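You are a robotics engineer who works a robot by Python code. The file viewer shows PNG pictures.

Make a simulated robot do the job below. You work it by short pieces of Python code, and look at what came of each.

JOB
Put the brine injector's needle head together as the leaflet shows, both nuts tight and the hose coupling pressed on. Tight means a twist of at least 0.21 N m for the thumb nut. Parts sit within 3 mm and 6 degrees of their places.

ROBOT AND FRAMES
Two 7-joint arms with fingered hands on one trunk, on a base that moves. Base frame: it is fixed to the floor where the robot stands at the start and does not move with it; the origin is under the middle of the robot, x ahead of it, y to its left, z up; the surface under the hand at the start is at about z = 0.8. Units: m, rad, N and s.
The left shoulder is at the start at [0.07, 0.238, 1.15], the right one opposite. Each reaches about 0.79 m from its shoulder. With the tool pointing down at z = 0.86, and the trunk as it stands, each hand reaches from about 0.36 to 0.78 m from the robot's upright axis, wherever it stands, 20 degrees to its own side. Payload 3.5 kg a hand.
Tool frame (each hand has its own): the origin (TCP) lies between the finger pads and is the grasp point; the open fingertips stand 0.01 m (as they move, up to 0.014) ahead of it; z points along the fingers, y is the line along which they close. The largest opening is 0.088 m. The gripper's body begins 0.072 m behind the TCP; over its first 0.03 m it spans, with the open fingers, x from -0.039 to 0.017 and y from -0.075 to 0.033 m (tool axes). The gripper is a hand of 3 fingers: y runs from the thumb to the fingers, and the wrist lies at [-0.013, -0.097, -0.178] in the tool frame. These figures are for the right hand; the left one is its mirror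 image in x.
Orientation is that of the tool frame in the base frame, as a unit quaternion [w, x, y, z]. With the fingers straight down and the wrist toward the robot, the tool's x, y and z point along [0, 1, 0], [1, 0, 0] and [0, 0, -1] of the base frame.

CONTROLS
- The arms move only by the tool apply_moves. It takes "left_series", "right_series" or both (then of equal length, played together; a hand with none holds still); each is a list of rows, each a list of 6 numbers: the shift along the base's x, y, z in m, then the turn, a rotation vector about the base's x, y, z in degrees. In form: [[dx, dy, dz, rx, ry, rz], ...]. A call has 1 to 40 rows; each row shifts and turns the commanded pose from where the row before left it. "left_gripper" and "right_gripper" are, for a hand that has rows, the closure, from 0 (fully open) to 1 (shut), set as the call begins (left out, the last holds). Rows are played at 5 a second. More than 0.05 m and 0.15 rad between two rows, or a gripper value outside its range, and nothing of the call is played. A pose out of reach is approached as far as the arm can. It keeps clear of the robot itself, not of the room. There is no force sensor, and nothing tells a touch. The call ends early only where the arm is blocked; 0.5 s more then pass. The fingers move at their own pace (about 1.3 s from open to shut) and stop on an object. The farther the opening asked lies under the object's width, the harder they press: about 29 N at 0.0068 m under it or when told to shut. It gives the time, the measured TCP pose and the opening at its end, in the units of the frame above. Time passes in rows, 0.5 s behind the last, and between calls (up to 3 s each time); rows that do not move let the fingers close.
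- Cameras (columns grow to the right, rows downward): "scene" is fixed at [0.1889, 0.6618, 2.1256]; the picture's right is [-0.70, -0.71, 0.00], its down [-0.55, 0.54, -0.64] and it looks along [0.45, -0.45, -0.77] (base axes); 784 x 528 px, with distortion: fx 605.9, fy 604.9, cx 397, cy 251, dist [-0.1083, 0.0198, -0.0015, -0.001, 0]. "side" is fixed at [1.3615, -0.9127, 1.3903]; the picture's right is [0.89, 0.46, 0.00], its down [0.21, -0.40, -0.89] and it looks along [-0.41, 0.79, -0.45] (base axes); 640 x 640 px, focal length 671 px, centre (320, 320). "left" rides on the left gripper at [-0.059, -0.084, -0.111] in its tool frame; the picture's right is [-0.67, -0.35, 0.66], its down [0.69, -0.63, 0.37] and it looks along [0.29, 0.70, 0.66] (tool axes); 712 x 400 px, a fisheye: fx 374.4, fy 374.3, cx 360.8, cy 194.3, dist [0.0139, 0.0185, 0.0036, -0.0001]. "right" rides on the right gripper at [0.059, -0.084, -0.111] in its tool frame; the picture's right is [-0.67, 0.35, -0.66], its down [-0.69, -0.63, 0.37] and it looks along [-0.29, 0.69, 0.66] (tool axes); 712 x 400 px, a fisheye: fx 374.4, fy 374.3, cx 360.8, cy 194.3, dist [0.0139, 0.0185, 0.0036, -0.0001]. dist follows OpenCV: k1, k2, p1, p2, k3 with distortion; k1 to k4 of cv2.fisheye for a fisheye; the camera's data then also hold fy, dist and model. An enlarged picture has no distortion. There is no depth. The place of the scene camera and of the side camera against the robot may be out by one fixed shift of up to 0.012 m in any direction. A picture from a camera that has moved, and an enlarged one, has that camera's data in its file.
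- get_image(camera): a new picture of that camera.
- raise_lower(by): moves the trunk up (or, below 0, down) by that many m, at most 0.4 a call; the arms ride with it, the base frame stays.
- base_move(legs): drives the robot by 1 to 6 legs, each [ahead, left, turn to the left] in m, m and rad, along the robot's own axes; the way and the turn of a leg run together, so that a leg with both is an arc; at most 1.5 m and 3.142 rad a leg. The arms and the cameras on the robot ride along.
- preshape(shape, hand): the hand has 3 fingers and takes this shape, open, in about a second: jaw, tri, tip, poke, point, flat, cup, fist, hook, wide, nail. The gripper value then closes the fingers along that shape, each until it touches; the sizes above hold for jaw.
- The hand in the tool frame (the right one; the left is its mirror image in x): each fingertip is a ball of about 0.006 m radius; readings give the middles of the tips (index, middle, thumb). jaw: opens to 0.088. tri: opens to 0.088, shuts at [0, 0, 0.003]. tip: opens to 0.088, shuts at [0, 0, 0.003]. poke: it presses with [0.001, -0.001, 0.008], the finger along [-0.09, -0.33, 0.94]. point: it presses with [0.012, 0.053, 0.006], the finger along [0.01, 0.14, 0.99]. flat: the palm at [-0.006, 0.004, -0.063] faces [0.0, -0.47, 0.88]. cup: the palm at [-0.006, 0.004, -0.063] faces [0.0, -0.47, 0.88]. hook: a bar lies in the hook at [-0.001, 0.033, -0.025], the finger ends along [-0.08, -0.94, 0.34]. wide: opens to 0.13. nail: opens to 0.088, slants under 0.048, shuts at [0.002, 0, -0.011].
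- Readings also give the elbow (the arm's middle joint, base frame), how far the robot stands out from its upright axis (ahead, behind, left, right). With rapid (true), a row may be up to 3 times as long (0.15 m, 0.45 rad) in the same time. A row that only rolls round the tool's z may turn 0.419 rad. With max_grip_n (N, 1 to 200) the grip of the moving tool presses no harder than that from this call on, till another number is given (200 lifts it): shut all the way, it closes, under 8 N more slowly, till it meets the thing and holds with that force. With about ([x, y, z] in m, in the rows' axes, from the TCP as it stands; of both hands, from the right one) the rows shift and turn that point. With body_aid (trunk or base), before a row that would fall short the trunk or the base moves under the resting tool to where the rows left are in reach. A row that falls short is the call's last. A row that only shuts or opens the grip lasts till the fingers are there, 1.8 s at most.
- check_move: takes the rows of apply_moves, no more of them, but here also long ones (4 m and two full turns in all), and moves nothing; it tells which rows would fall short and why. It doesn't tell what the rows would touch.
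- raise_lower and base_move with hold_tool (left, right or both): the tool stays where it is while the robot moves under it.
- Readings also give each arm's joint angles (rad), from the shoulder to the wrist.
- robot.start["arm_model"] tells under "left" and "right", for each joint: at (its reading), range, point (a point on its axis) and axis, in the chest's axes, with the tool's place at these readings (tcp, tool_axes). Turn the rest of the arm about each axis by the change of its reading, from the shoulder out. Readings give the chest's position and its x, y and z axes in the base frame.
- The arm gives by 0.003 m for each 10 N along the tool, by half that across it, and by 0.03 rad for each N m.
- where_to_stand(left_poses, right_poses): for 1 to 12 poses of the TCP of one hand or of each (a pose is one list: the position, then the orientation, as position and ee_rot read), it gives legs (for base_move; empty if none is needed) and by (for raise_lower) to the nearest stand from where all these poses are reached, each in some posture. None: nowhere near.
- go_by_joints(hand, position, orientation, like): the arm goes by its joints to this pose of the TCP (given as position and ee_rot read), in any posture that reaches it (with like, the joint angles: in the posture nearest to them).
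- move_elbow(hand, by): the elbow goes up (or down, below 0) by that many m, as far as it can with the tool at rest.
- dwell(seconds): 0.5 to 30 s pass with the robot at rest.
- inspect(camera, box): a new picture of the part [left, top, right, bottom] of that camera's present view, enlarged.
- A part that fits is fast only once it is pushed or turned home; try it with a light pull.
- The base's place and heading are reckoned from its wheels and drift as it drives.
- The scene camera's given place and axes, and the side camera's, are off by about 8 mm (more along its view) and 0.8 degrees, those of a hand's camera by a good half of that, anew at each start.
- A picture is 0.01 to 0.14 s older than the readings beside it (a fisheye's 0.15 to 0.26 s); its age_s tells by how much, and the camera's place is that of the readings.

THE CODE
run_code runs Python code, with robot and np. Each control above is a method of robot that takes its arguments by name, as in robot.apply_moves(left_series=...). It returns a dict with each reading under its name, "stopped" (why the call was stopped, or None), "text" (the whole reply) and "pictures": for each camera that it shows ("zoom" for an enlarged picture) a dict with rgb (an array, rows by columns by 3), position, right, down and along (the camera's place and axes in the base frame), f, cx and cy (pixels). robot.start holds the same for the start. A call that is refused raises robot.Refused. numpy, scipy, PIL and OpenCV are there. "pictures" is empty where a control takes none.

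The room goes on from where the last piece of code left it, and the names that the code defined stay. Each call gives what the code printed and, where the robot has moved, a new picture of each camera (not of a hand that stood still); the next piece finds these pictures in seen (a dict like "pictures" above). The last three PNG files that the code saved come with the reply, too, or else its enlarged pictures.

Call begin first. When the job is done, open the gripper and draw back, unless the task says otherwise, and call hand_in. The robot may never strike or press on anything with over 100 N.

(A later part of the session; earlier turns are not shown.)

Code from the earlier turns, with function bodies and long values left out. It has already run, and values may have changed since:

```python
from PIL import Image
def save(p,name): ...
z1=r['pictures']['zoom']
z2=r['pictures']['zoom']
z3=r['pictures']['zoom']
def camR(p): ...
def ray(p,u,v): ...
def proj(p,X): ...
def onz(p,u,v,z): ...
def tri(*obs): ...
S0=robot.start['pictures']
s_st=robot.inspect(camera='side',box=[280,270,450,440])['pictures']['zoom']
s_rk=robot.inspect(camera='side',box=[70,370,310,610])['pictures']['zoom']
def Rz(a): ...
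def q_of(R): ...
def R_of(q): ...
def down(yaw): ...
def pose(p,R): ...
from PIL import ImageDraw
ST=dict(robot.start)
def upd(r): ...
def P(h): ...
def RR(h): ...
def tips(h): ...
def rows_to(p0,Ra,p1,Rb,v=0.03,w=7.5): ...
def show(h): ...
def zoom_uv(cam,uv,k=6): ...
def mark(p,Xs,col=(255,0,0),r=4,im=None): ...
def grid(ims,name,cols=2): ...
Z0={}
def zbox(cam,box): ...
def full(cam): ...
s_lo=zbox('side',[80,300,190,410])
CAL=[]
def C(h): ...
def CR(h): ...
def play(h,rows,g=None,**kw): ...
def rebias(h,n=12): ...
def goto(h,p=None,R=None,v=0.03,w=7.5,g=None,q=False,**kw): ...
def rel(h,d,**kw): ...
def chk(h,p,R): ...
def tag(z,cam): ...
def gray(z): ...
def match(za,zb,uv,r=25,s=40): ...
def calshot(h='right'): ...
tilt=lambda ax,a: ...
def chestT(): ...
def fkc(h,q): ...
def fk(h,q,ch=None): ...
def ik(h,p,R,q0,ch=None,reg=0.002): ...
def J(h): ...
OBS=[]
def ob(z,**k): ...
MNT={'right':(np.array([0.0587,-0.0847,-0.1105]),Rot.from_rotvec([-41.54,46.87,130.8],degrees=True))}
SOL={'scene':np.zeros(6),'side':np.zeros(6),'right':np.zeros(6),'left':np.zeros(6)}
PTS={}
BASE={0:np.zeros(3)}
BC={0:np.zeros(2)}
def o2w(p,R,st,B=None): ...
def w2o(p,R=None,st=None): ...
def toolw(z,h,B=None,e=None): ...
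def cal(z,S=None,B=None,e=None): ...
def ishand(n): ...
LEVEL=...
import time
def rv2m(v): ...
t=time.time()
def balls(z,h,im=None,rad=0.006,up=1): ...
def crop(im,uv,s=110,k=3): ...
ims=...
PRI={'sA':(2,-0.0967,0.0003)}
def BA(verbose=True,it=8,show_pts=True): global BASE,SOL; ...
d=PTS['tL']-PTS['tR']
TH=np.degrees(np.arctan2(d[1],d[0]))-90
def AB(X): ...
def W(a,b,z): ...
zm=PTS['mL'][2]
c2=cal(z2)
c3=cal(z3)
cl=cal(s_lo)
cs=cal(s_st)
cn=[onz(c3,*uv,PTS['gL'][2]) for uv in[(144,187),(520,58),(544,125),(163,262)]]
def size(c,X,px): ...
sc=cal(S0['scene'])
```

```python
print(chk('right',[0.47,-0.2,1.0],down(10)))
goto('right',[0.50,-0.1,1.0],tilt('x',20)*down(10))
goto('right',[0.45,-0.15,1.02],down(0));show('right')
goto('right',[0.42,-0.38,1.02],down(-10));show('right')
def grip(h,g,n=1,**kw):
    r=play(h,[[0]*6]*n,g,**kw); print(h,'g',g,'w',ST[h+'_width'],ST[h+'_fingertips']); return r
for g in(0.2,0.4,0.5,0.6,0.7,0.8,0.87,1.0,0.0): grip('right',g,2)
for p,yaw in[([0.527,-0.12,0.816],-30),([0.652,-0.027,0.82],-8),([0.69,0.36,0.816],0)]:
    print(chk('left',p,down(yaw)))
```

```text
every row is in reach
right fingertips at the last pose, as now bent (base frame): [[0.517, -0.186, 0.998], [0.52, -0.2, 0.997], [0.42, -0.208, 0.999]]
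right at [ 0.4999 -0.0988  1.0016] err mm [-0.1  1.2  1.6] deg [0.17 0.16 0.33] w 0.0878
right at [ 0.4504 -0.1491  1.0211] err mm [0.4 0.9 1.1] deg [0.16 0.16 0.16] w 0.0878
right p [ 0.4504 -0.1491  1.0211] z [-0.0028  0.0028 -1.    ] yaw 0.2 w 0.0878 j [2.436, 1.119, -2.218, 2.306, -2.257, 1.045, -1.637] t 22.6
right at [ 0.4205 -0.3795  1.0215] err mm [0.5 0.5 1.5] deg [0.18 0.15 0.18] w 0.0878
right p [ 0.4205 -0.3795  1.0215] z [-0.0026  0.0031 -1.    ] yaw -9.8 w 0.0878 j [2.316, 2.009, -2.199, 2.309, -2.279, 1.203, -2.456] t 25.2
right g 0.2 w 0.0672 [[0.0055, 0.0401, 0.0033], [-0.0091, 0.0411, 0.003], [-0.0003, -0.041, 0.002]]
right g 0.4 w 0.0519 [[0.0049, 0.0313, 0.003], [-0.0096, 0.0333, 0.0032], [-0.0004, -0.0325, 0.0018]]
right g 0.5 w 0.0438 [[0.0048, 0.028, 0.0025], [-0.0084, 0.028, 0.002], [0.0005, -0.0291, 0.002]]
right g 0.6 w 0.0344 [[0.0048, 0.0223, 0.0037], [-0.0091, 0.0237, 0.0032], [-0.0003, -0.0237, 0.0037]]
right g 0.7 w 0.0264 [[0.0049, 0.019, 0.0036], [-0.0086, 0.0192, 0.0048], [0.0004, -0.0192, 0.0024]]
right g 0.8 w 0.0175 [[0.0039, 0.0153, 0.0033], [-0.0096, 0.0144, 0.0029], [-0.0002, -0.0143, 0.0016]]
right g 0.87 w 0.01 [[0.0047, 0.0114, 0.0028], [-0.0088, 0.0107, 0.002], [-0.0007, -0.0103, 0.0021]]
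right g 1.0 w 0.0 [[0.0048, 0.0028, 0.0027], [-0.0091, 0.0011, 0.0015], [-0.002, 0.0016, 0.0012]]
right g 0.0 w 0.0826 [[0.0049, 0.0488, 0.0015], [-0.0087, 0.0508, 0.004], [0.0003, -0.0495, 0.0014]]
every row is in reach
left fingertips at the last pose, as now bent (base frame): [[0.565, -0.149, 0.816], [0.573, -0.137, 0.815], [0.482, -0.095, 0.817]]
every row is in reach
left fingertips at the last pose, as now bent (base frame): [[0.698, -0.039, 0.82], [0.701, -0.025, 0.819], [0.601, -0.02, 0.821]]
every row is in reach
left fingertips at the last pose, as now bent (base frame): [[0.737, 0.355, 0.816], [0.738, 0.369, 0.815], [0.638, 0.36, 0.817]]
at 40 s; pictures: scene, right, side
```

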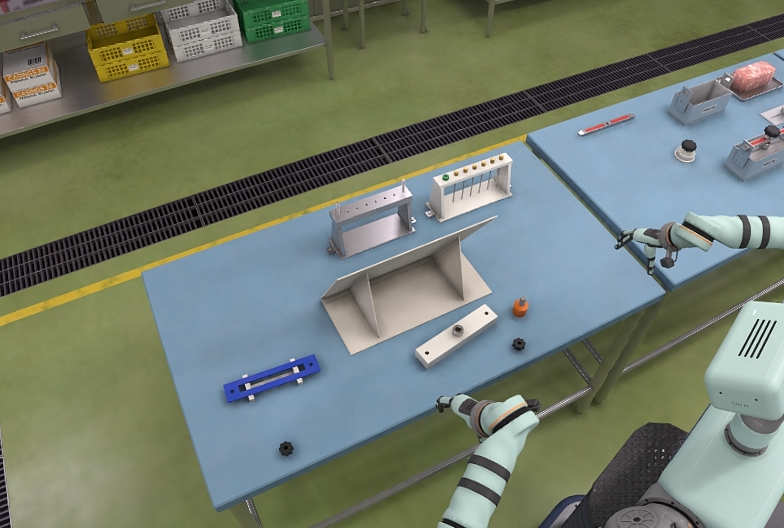

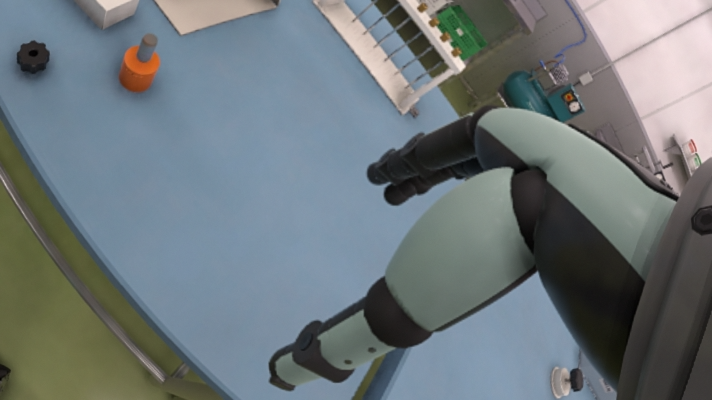

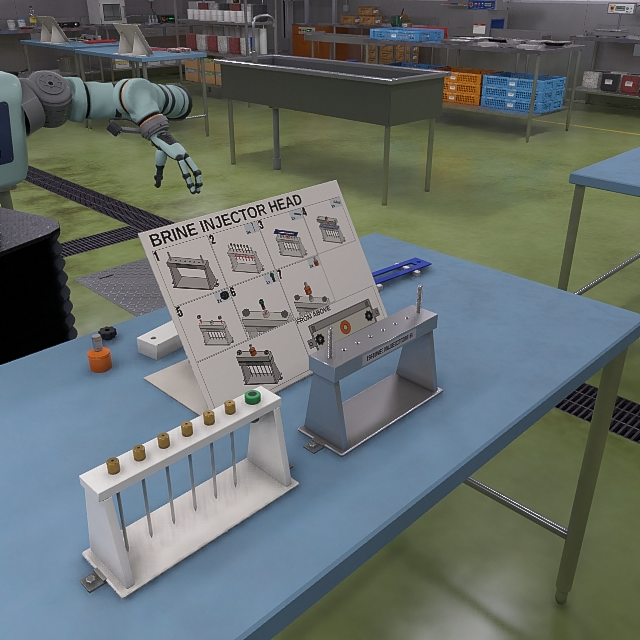

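```python
def G(w): return float(np.clip(1-w/0.088,0,1))
def fine(h,p,R=None,tol=0.0007,n=4,q=False):
    p=np.array(p,float)
    for i in range(n):
        e=p-P(h)
        er=np.zeros(3) if R is None else (R*RR(h).inv()).as_rotvec(degrees=True)
        if np.abs(e).max()<tol and np.abs(er).max()<0.35: break
        er=np.where(np.abs(er)>0.2,er,0)
        play(h,[list(np.r_[e*0.7,er*0.7]),[0]*6])
    if not q: print('fine',h,np.round((P(h)-p)*1e3,1),'iters',i)
def look(X,cams=('scene','side'),k=6):
    out=[]
    for c in cams:
        out.append(tag(zoom_uv(c,proj(cal(S0[c]),X),k),c))
    return out
def handz(h,k=3,at=(0,0,0.005)):
    z=dict(S0[h]);z=cal(z);p,R=S0[h]['tool'][h]
    return tag(zoom_uv(h,proj(z,p+R.apply(at)),k),h)
Rg=down(-30)
pg=np.r_[PTS['n1'][:2],0.8165]-Rg.apply([0.0015,0,0])
goto('left',pg+[0,0,0.10],Rg,g=G(0.055))
goto('left',pg+[0,0,0.03],v=0.015);fine('left',pg+[0,0,0.03],Rg)
zs=look(pg+[0,0,0.02]);zh=zbox('left',[212,0,612,400])
grid([balls(z,'left') for z in zs],'a.png');grid([mark(cal(zh),[PTS['n1'],PTS['mR'],PTS['cT']],im=balls(zh,'left'))],'b.png',1)
```

```text
left at [ 0.5238 -0.1219  0.9179] err mm [-2.2 -0.8  1.4] deg [0.1  0.06 0.  ] w 0.0551
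left at [ 0.5244 -0.122   0.8478] err mm [-1.6 -0.9  1.3] deg [0.14 0.21 0.  ] w 0.0551
fine left [ 0.4  0.  -0.5] iters 1
at 45 s; pictures: scene, left, side, a.png, b.png
```

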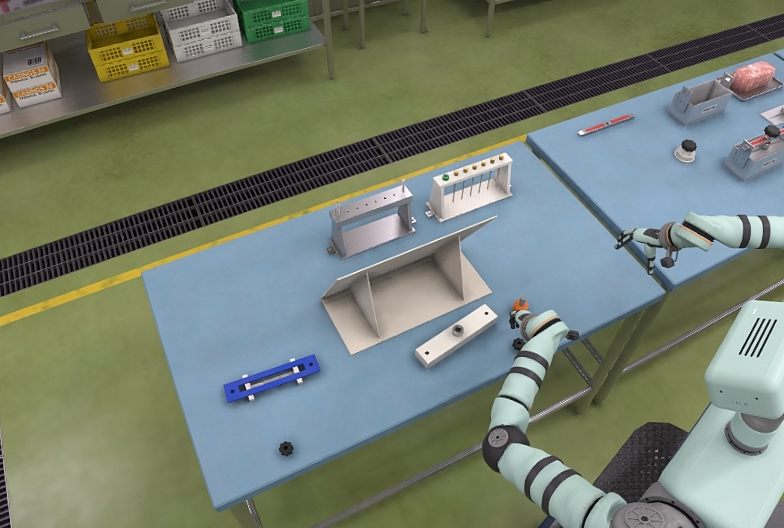

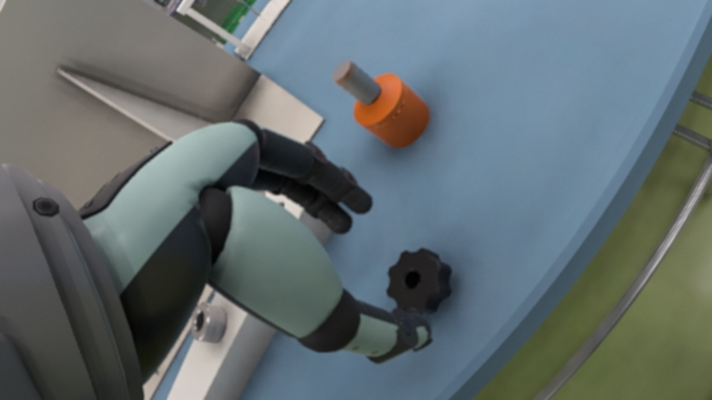

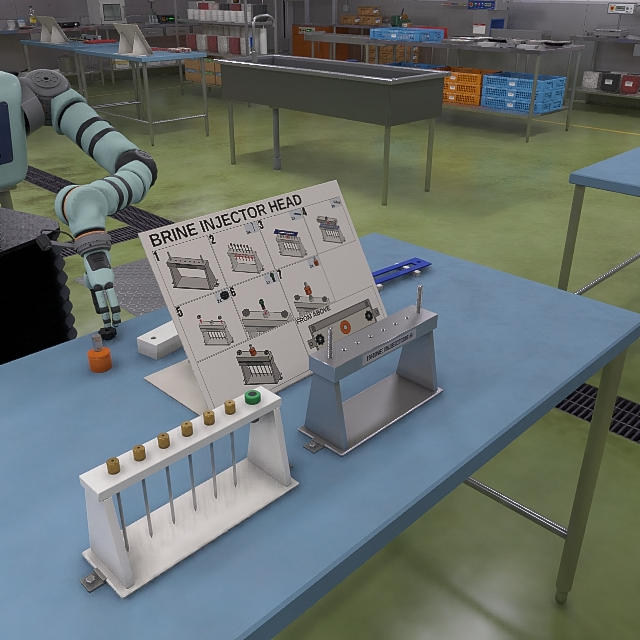

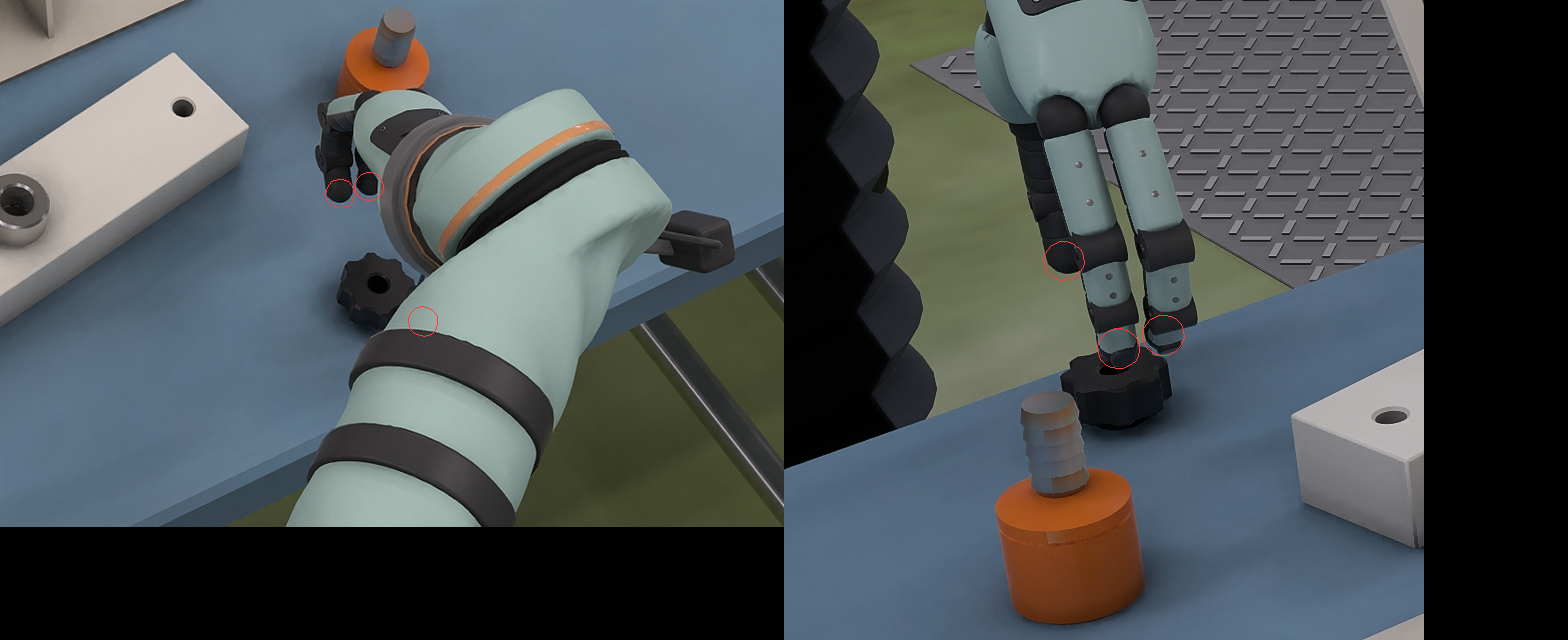

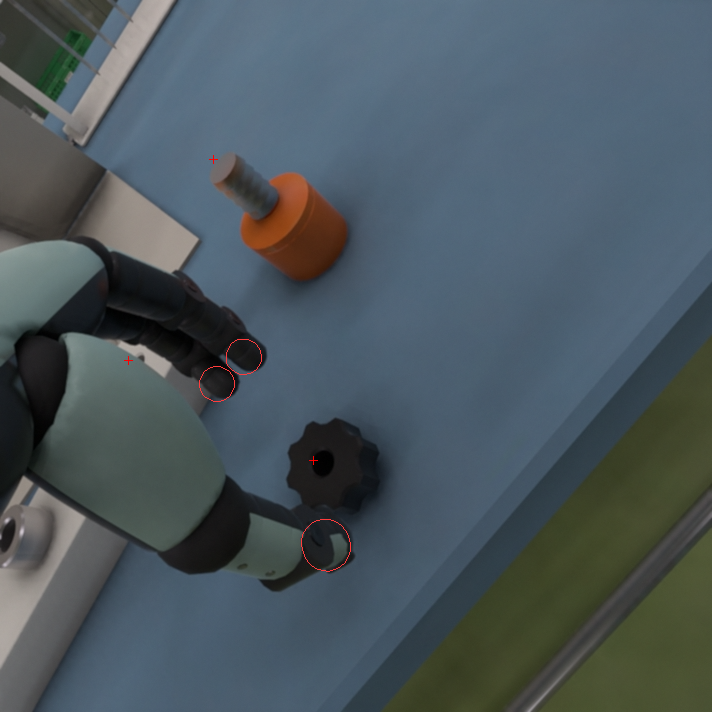

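```python
ob(zh,n1=(323,463),cT=(224,169),lR=(201,240),mC=(6,534))
rel('left',[0,0,-0.03],v=0.008);fine('left',pg,Rg)
grip('left',1.0,3,max_grip_n=10)
za=look(pg,('side',))[0];zha=handz('left')
rel('left',[0,0,0.03],v=0.008)
zb=look(pg,('side',))[0];zhb=handz('left')
grid([za,zb],'a.png');grid([zha,zhb],'b.png')
```

```text
left at [ 0.5255 -0.1216  0.8173] err mm [-1.6 -1.1  1.7] deg [0.1  0.21 0.  ] w 0.0551
fine left [0.5 1.6 0.9] iters 3
left g 1.0 w 0.0246 [[-0.0062, 0.0172, 0.0034], [0.0093, 0.0163, 0.0036], [0.0004, -0.0216, 0.0018]]
left at [ 0.5256 -0.1182  0.8467] err mm [-2.6  0.8  1.8] deg [0.1  0.21 0.  ] w 0.0255
at 52 s; pictures: scene, left, side, a.png, b.png
```

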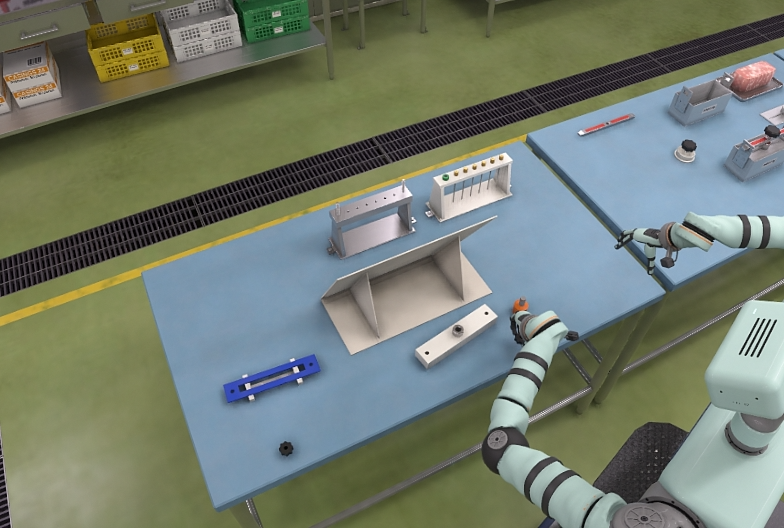

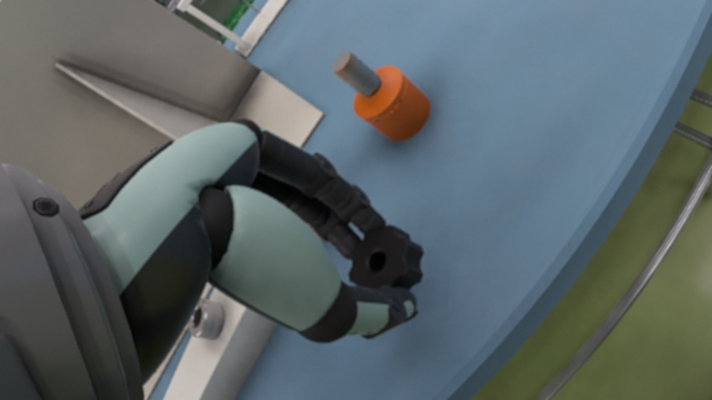

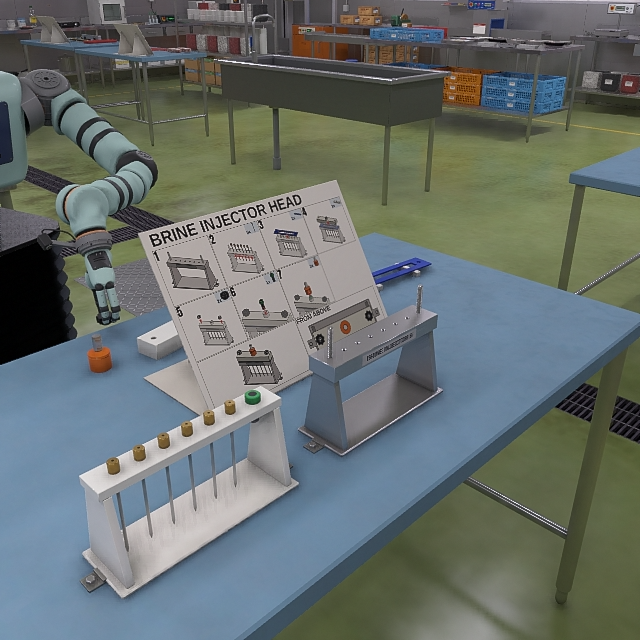

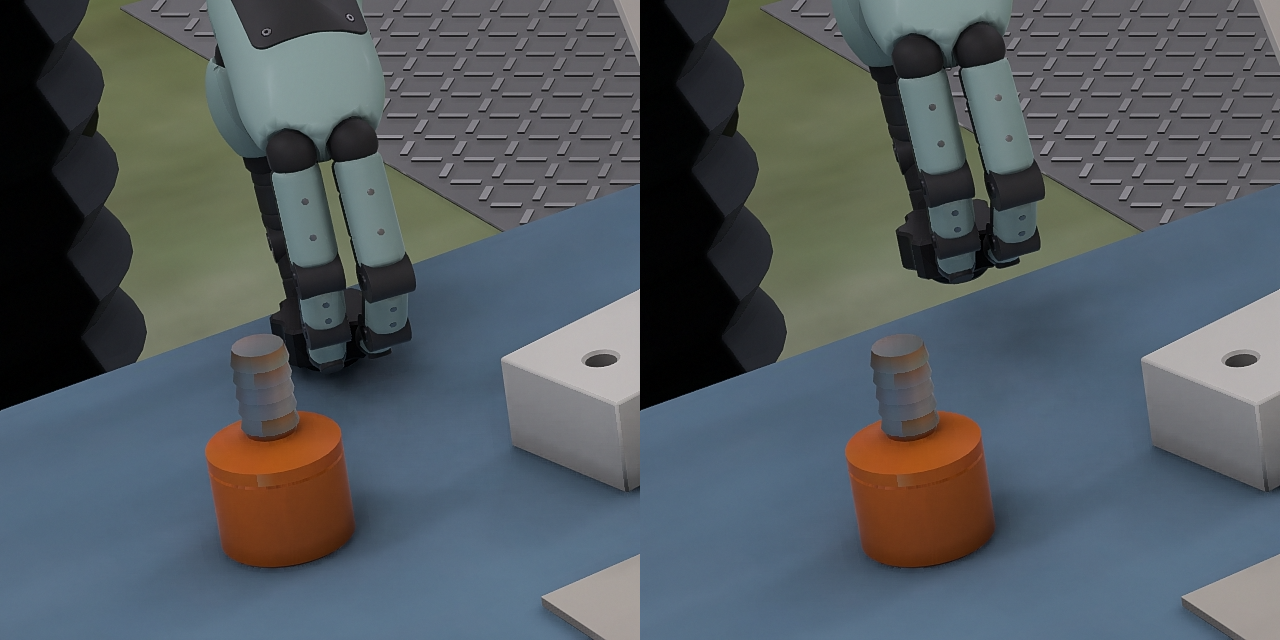

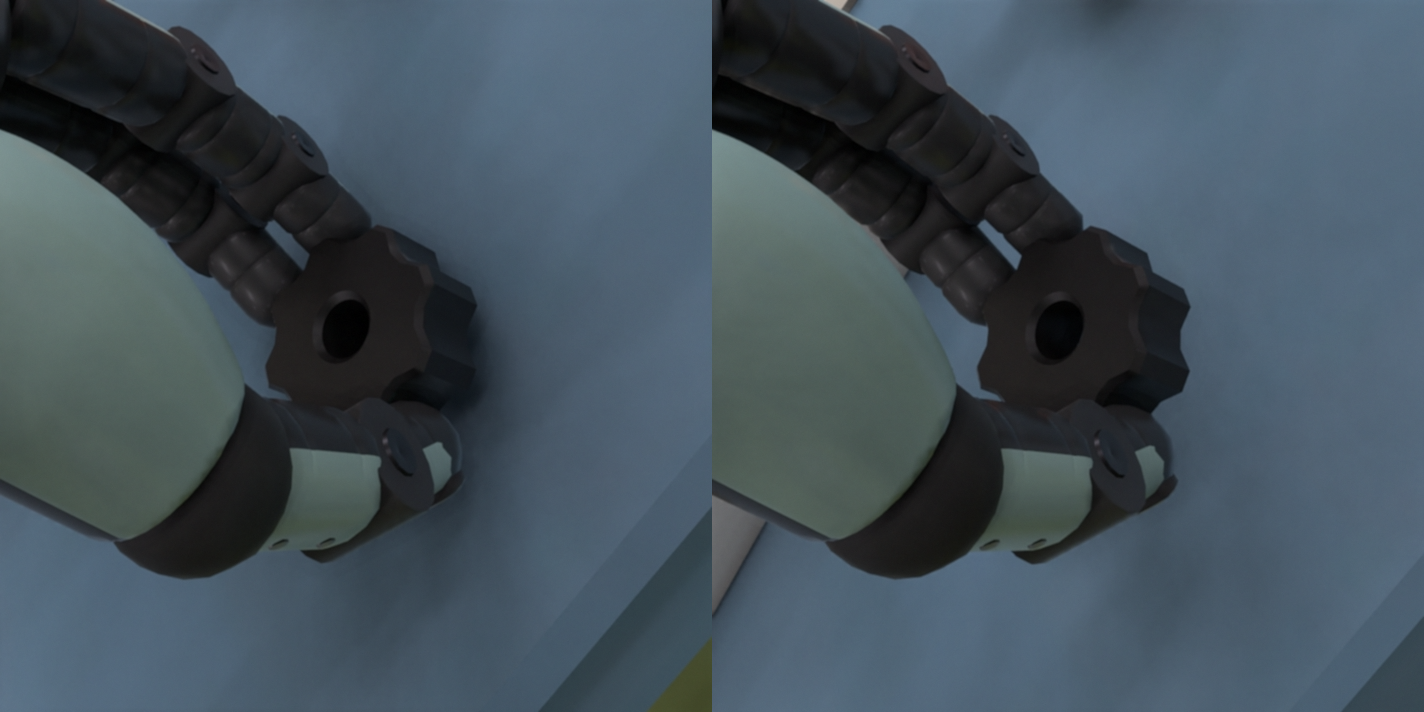

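```python
zgn=P('left')[2]-0.0293
pt=W(0.555,0.575,0.8175);print(pt,zgn)
rel('left',[0,0,0.06])
print(chk('left',pt,down(10)))
goto('left',pt+[0,0,0.08],down(10))
goto('left',pt+[0,0,0.012],v=0.02)
dz=P('left')[2]-0.8172
rel('left',[0,0,-dz],v=0.004)
grip('left',G(0.05),2)
rel('left',[0,0,0.10],v=0.02)
zs=look(pt);zh=zbox('left',[212,0,612,400])
grid([zs[0],zh],'a.png')
```

```text
[0.7039 0.3784 0.8175] 0.8174
left at [ 0.5268 -0.1192  0.9067] err mm [-1.4 -0.2  1.8] deg [0.1  0.21 0.  ] w 0.0247
every row is in reach
left fingertips at the last pose, as now bent (base frame): [[0.72, 0.376, 0.816], [0.716, 0.389, 0.816], [0.682, 0.373, 0.817]]
left at [0.7041 0.3789 0.8987] err mm [0.2 0.5 1.2] deg [ 0.31  0.19 -0.18] w 0.0247
left at [0.7026 0.3761 0.8326] err mm [-1.3 -2.3  3.1] deg [0.24 0.1  0.3 ] w 0.0249
left at [0.7034 0.3759 0.817 ] err mm [-0.5 -2.5  2.9] deg [0.24 0.1  0.23] w 0.0248
left g 0.43181818181818177 w 0.0491 [[-0.0056, 0.0314, 0.0039], [0.0093, 0.0308, 0.0025], [0.0003, -0.0318, 0.0023]]
left at [0.7013 0.3777 0.9155] err mm [-2.6 -0.7  1.4] deg [0.24 0.1  0.3 ] w 0.0493
at 64 s; pictures: scene, left, side, a.png
```

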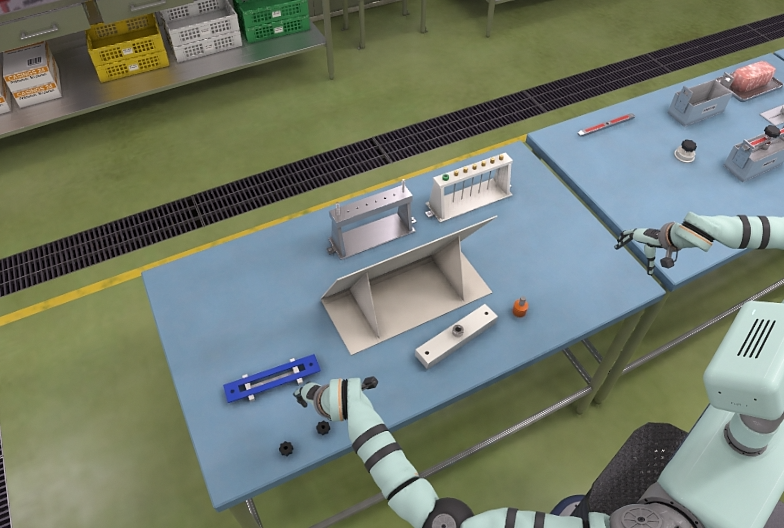

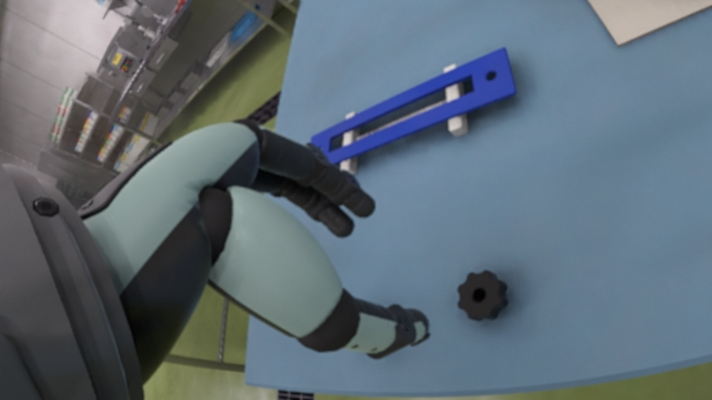

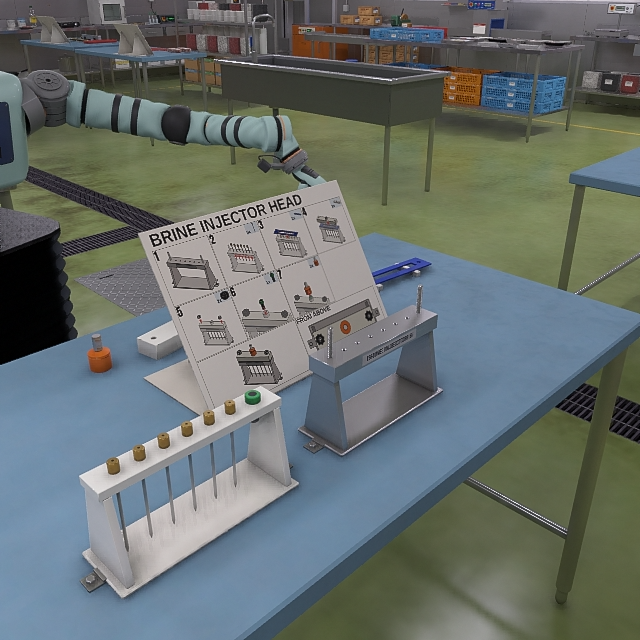

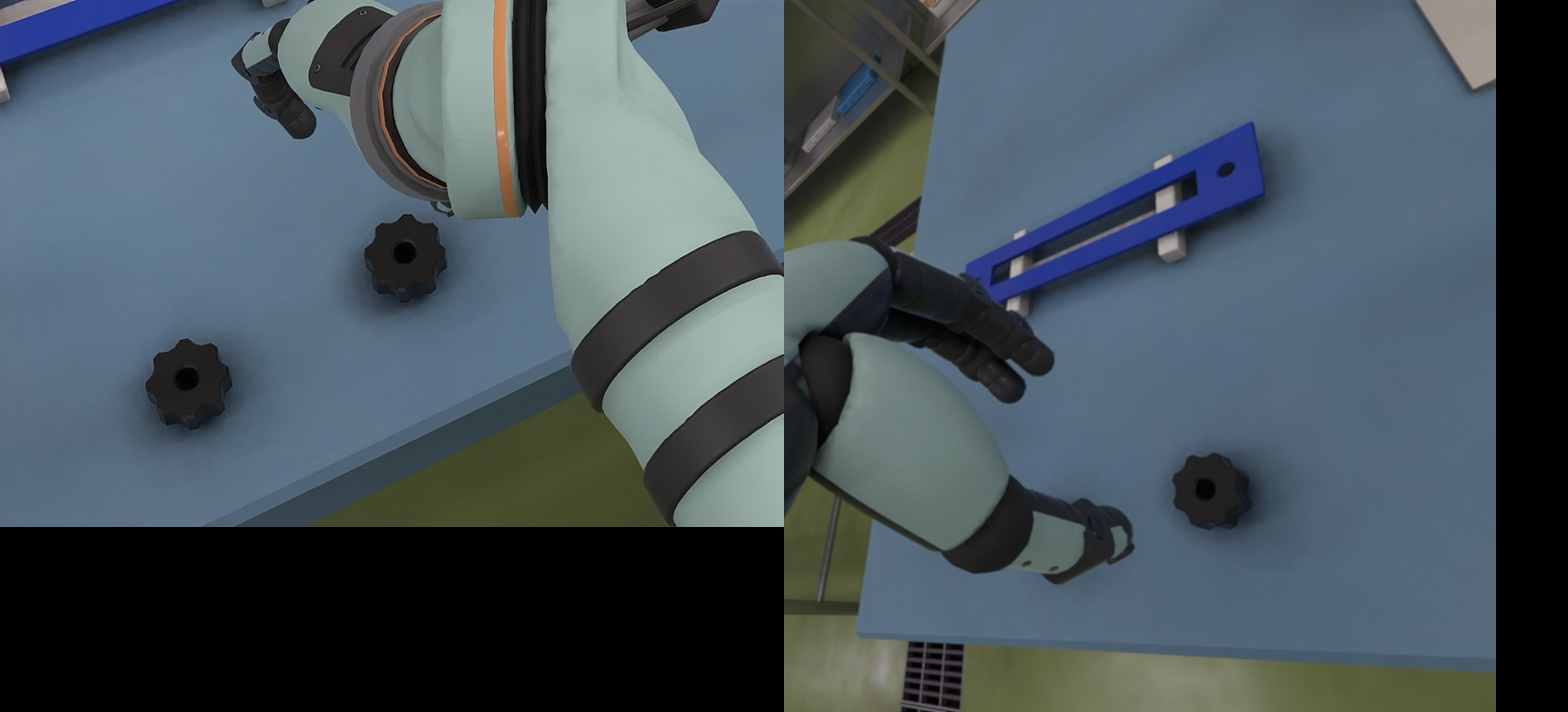

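```python
ob(zs[0],n1b=(405,252),n2=(186,378));ob(zh,n1b=(422,488),gR=(442,170),lL=(689,89))
LEVEL[-1].append('n1b')
d=PTS['mL']-PTS['mR'];ym=np.degrees(np.arctan2(d[1],d[0]))-90
Rg=down(ym);pg=np.r_[(PTS['mL']+PTS['mR'])[:2]/2,0.823]-Rg.apply([0.001,0,0]);print(ym,pg)
goto('left',[0.60,0.2,0.93],down(0),g=G(0.07))
goto('left',pg+[0,0,0.09],Rg)
zh=zbox('left',[212,0,612,400])
goto('left',pg+[0,0,0.03],v=0.015);fine('left',pg+[0,0,0.03],Rg)
zh2=zbox('left',[212,0,612,400])
grid([zh,zh2],'a.png')
grid([balls(look(pg,('scene',))[0],'left')],'b.png',1)
```

```text
-8.089018239889555 [ 0.6521 -0.0276  0.823 ]
left at [0.5992 0.1993 0.9299] err mm [-0.8 -0.7 -0.1] deg [-0.32  0.    0.16] w 0.0688
left at [ 0.6506 -0.0279  0.9151] err mm [-1.5 -0.3  2.1] deg [0.1  0.24 0.06] w 0.0688
left at [ 0.6517 -0.0296  0.8545] err mm [-0.4 -2.   1.5] deg [0.1  0.24 0.06] w 0.0688
fine left [-0.1  0.4 -0.2] iters 3
at 72 s; pictures: scene, left, side, a.png, b.png
```

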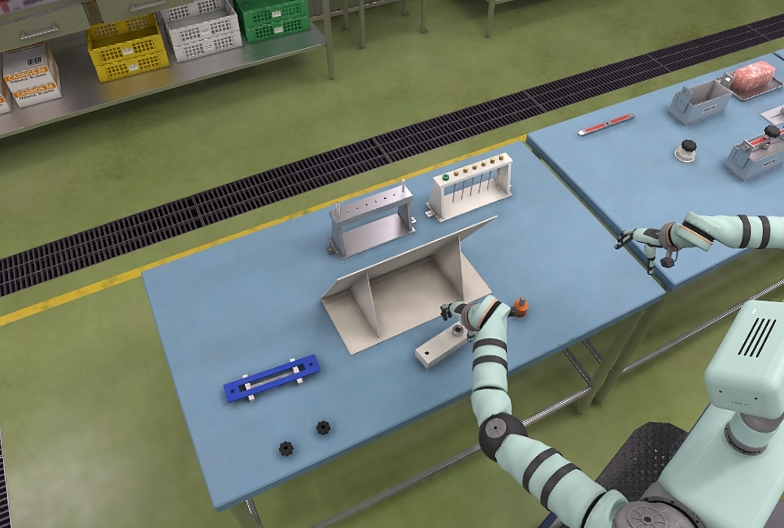

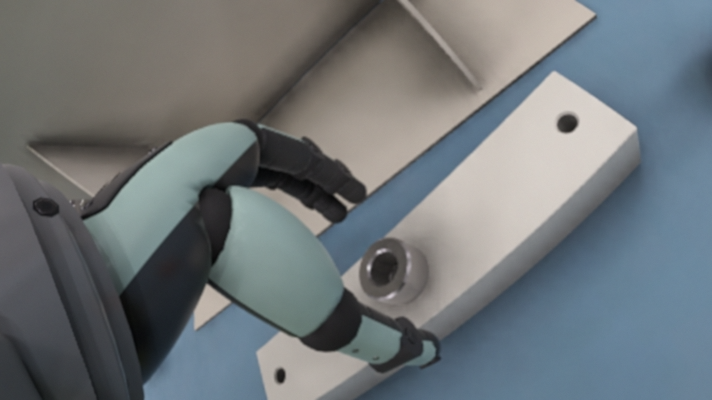

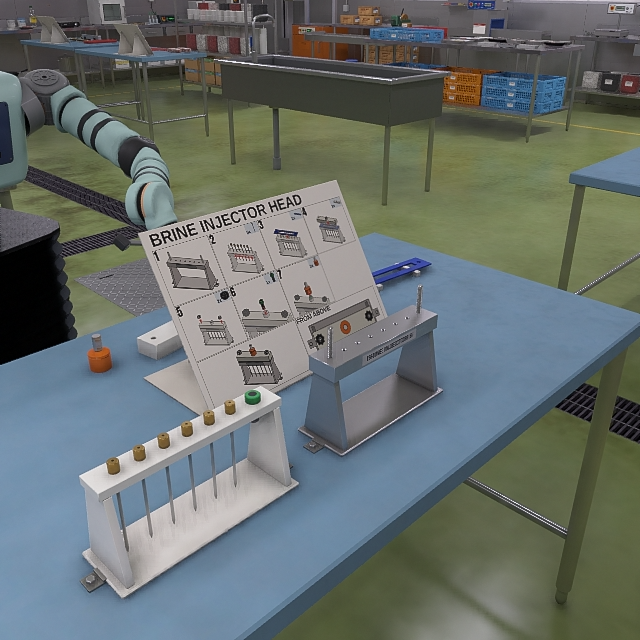

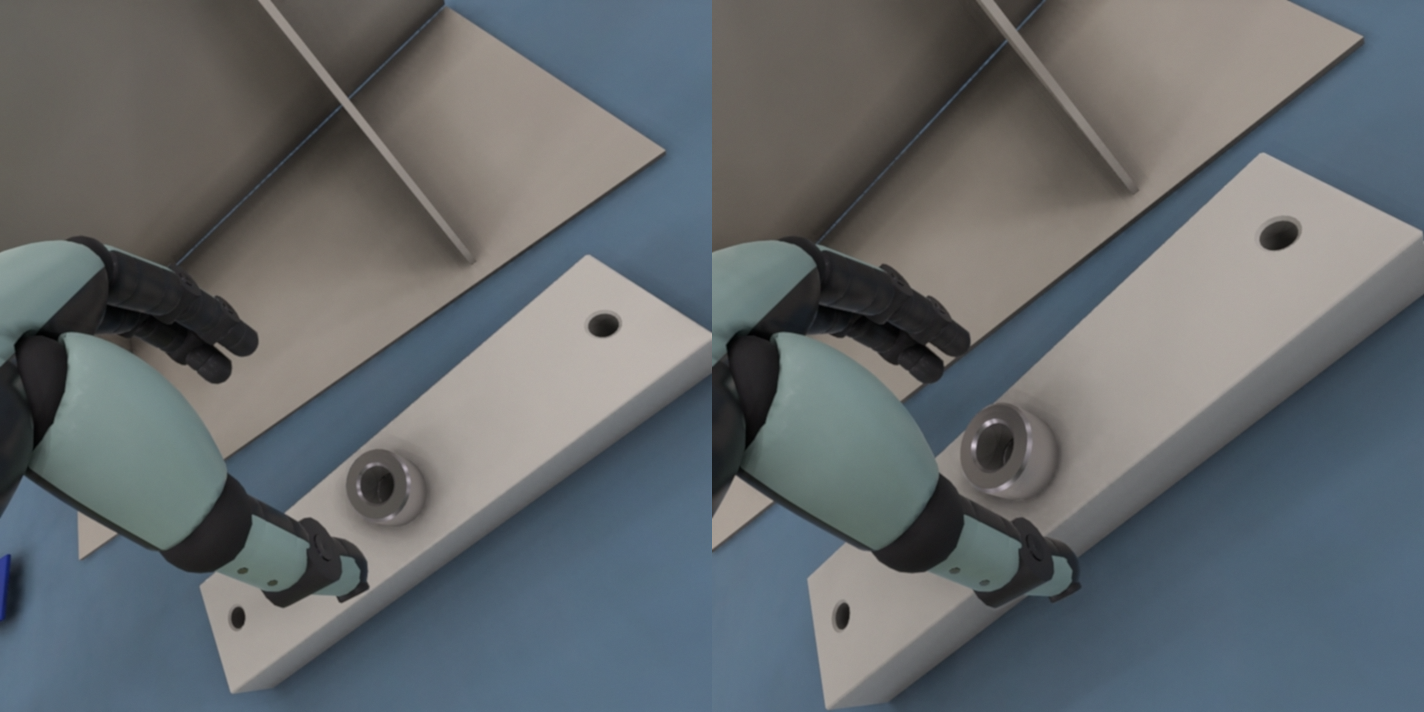

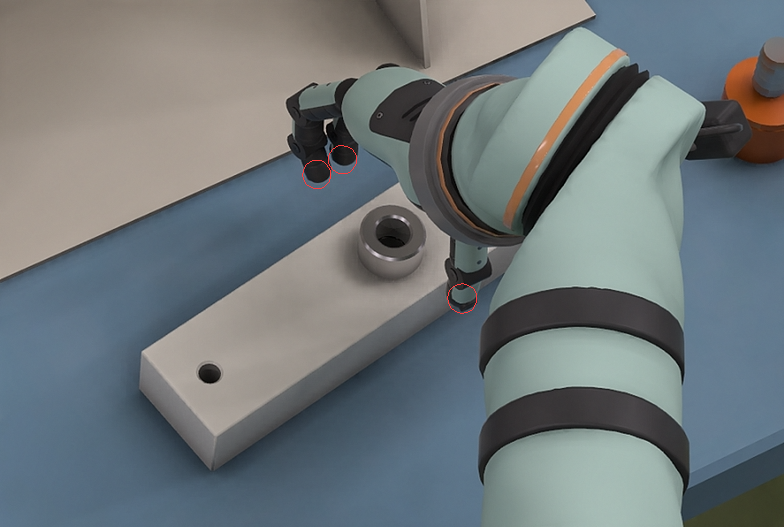

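```python
ob(zh,mL=(236,617),mR=(603,324),mC=(376,485),lR=(665,151),lL=(80,559));ob(zh2,mL=(128,614),mR=(567,233),mC=(283,446),lR=(652,39))
rel('left',[0,0,-0.03],v=0.008);fine('left',pg,Rg,tol=0.001)
grip('left',1.0,3,max_grip_n=28)
zgm=P('left')[2]
za=zbox('left',[212,0,612,400])
rel('left',[0,0,0.025],v=0.006)
zb=zbox('left',[212,0,612,400])
grid([za,zb],'a.png')
BA(show_pts=False)
```

```text
left at [ 0.6532 -0.0267  0.8221] err mm [-0.6 -0.8  1.8] deg [-0.08  0.42  0.06] w 0.0688
fine left [-0.  -0.9 -0.1] iters 3
left g 1.0 w 0.0383 [[-0.0046, 0.0265, 0.0027], [0.0106, 0.0277, 0.0024], [-0.0008, -0.0291, 0.0028]]
left at [ 0.6529 -0.027   0.8493] err mm [ 0.3 -0.8  2.9] deg [-0.09  0.26  0.06] w 0.0369
rms px 0.4680855266253757 pose rms [0.4132 0.3015 0.3707 0.5243 0.7399 1.4022]
scene [ -0.646    4.1291  -7.5115 -12.2872  -1.1476  -2.9514] sd [3.  2.5 2.5 1.7 2.1 1.6]
side [11.2823 -7.9947  0.2798  3.0639 -2.187  -3.0747] sd [2.5 2.2 3.  1.7 2.3 1.6]
right [-4.2432  1.2916  3.2213 -1.733  -4.5181 -4.4849] sd [0.9 0.7 0.9 2.2 2.5 2.2]
left [-0.147  -1.3632 -5.3281 -4.6249 -4.8365 -3.356 ] sd [0.7 0.8 0.9 3.6 2.2 2.2]
at 78 s; pictures: scene, left, side, a.png
```

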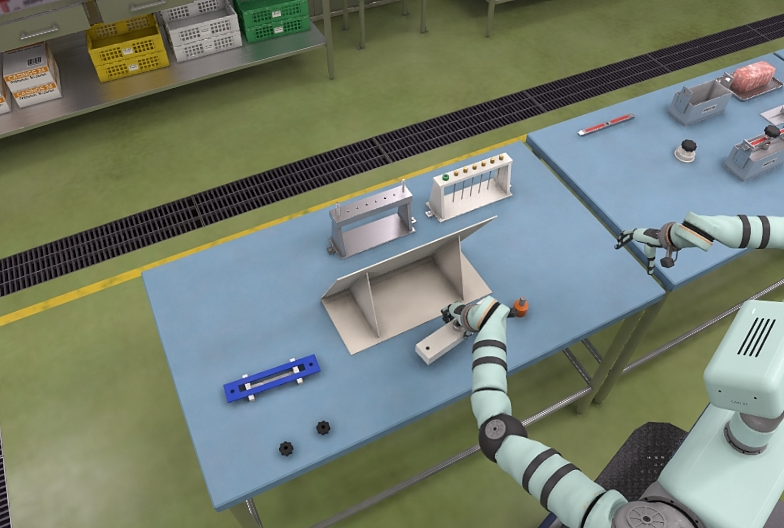

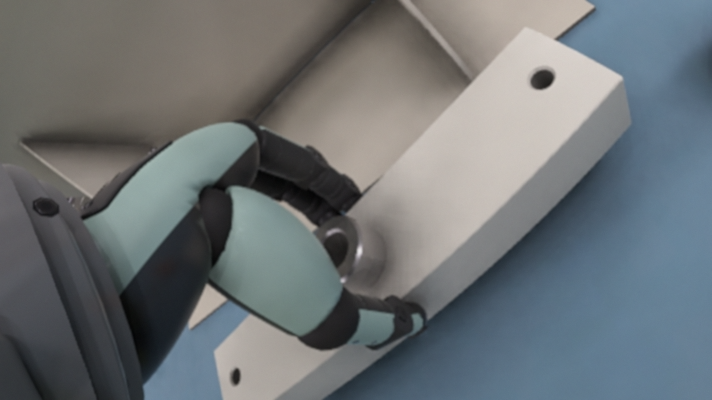

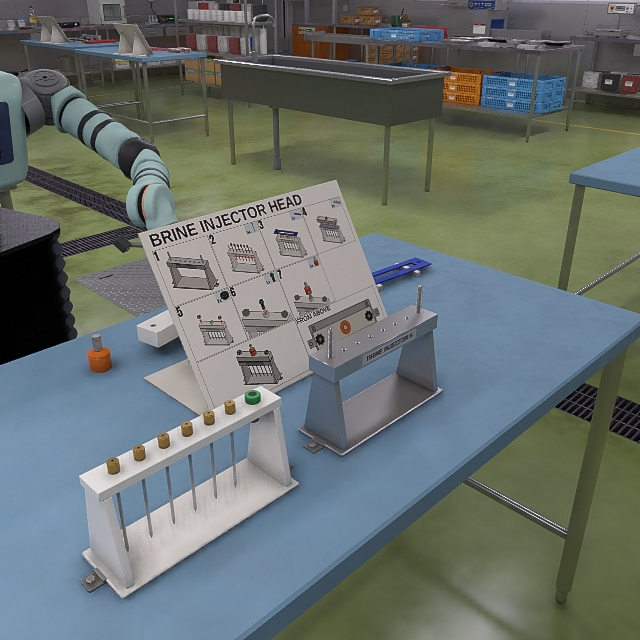

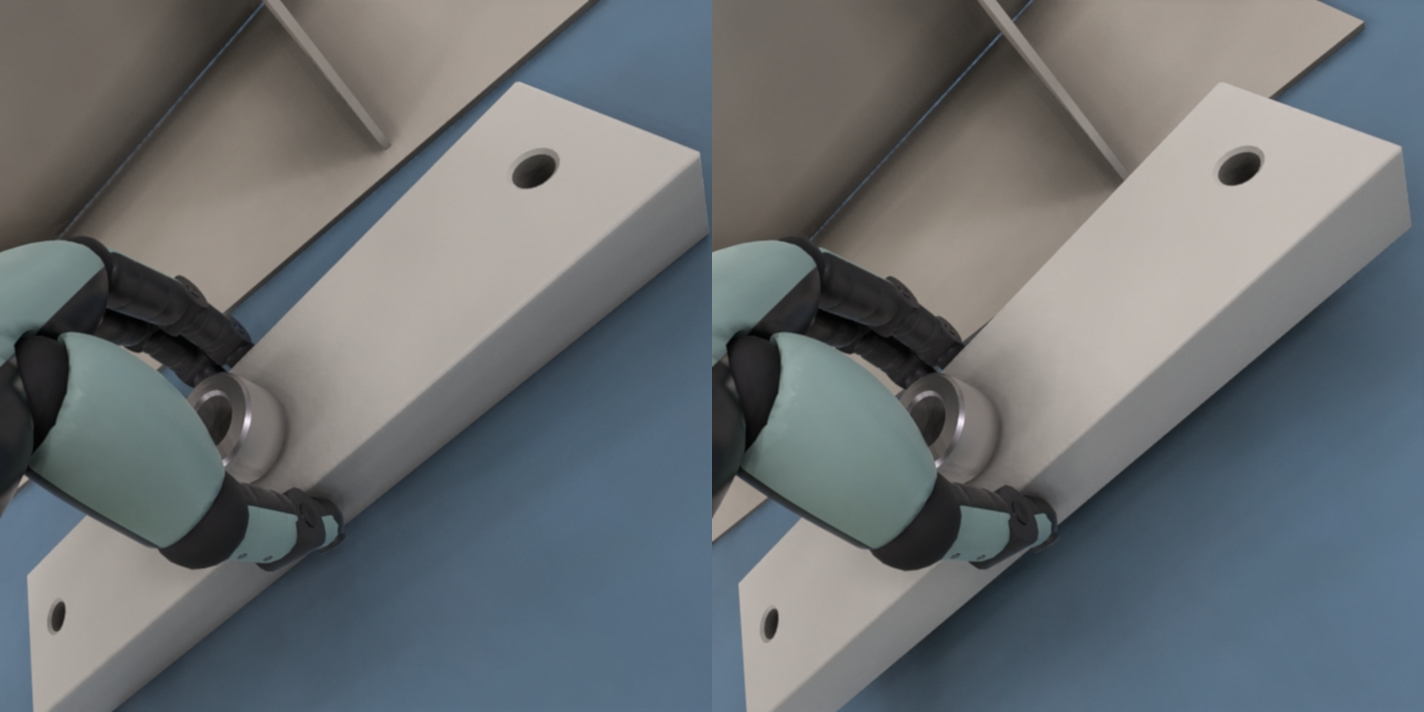

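```python
rel('left',[0,0,0.02],v=0.01)
goto('left',W(0.56,0.36,0.87),down(-10),v=0.02)
zc=zbox('left',[212,0,612,400]);print('creep',match(zb,zc,(527,166)),match(zb,zc,(57,622)))
Rg=down(0);pg=np.r_[PTS['cT'][:2],0.824]-Rg.apply([-0.0015,0,0])
print(chk('right',pg,Rg))
goto('right',pg+[0,0,0.12],Rg,g=G(0.065),max_grip_n=15)
goto('right',pg+[0,0,0.045],v=0.015);fine('right',pg+[0,0,0.045],Rg,tol=0.001)
zs=look(pg+[0,0,0.04]);grid([balls(z,'right') for z in zs],'a.png')
zc=zbox('left',[212,0,612,400]);print('creep',match(zb,zc,(527,166)),match(zb,zc,(57,622)))
```

```text
left at [ 0.6524 -0.0273  0.8682] err mm [-0.2 -1.1  1.8] deg [-0.02  0.01  0.22] w 0.0368
left at [0.6442 0.1701 0.8738] err mm [ 1.1 -2.   3.8] deg [0.01 0.16 0.02] w 0.0362
creep (array([6.0605, 5.2328]), np.float32(0.98442036)) (array([  5.0631, -10.72  ]), np.float32(0.98937273))
every row is in reach
right fingertips at the last pose, as now bent (base frame): [[0.638, -0.2, 0.822], [0.639, -0.214, 0.82], [0.539, -0.205, 0.823]]
right at [ 0.5906 -0.2067  0.9441] err mm [-0.  -1.8  0.1] deg [0.32 0.   0.  ] w 0.0645
right at [ 0.5925 -0.2035  0.8703] err mm [1.9 1.4 1.3] deg [0.24 0.08 0.  ] w 0.0645
fine right [-0.1  0.1 -0.9] iters 2
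creep (array([ 1.0362, -1.2053]), np.float32(0.99075234)) (array([ 8.4054, -4.7273]), np.float32(0.98695374))
at 87 s; pictures: scene, right, left, side, a.png
```

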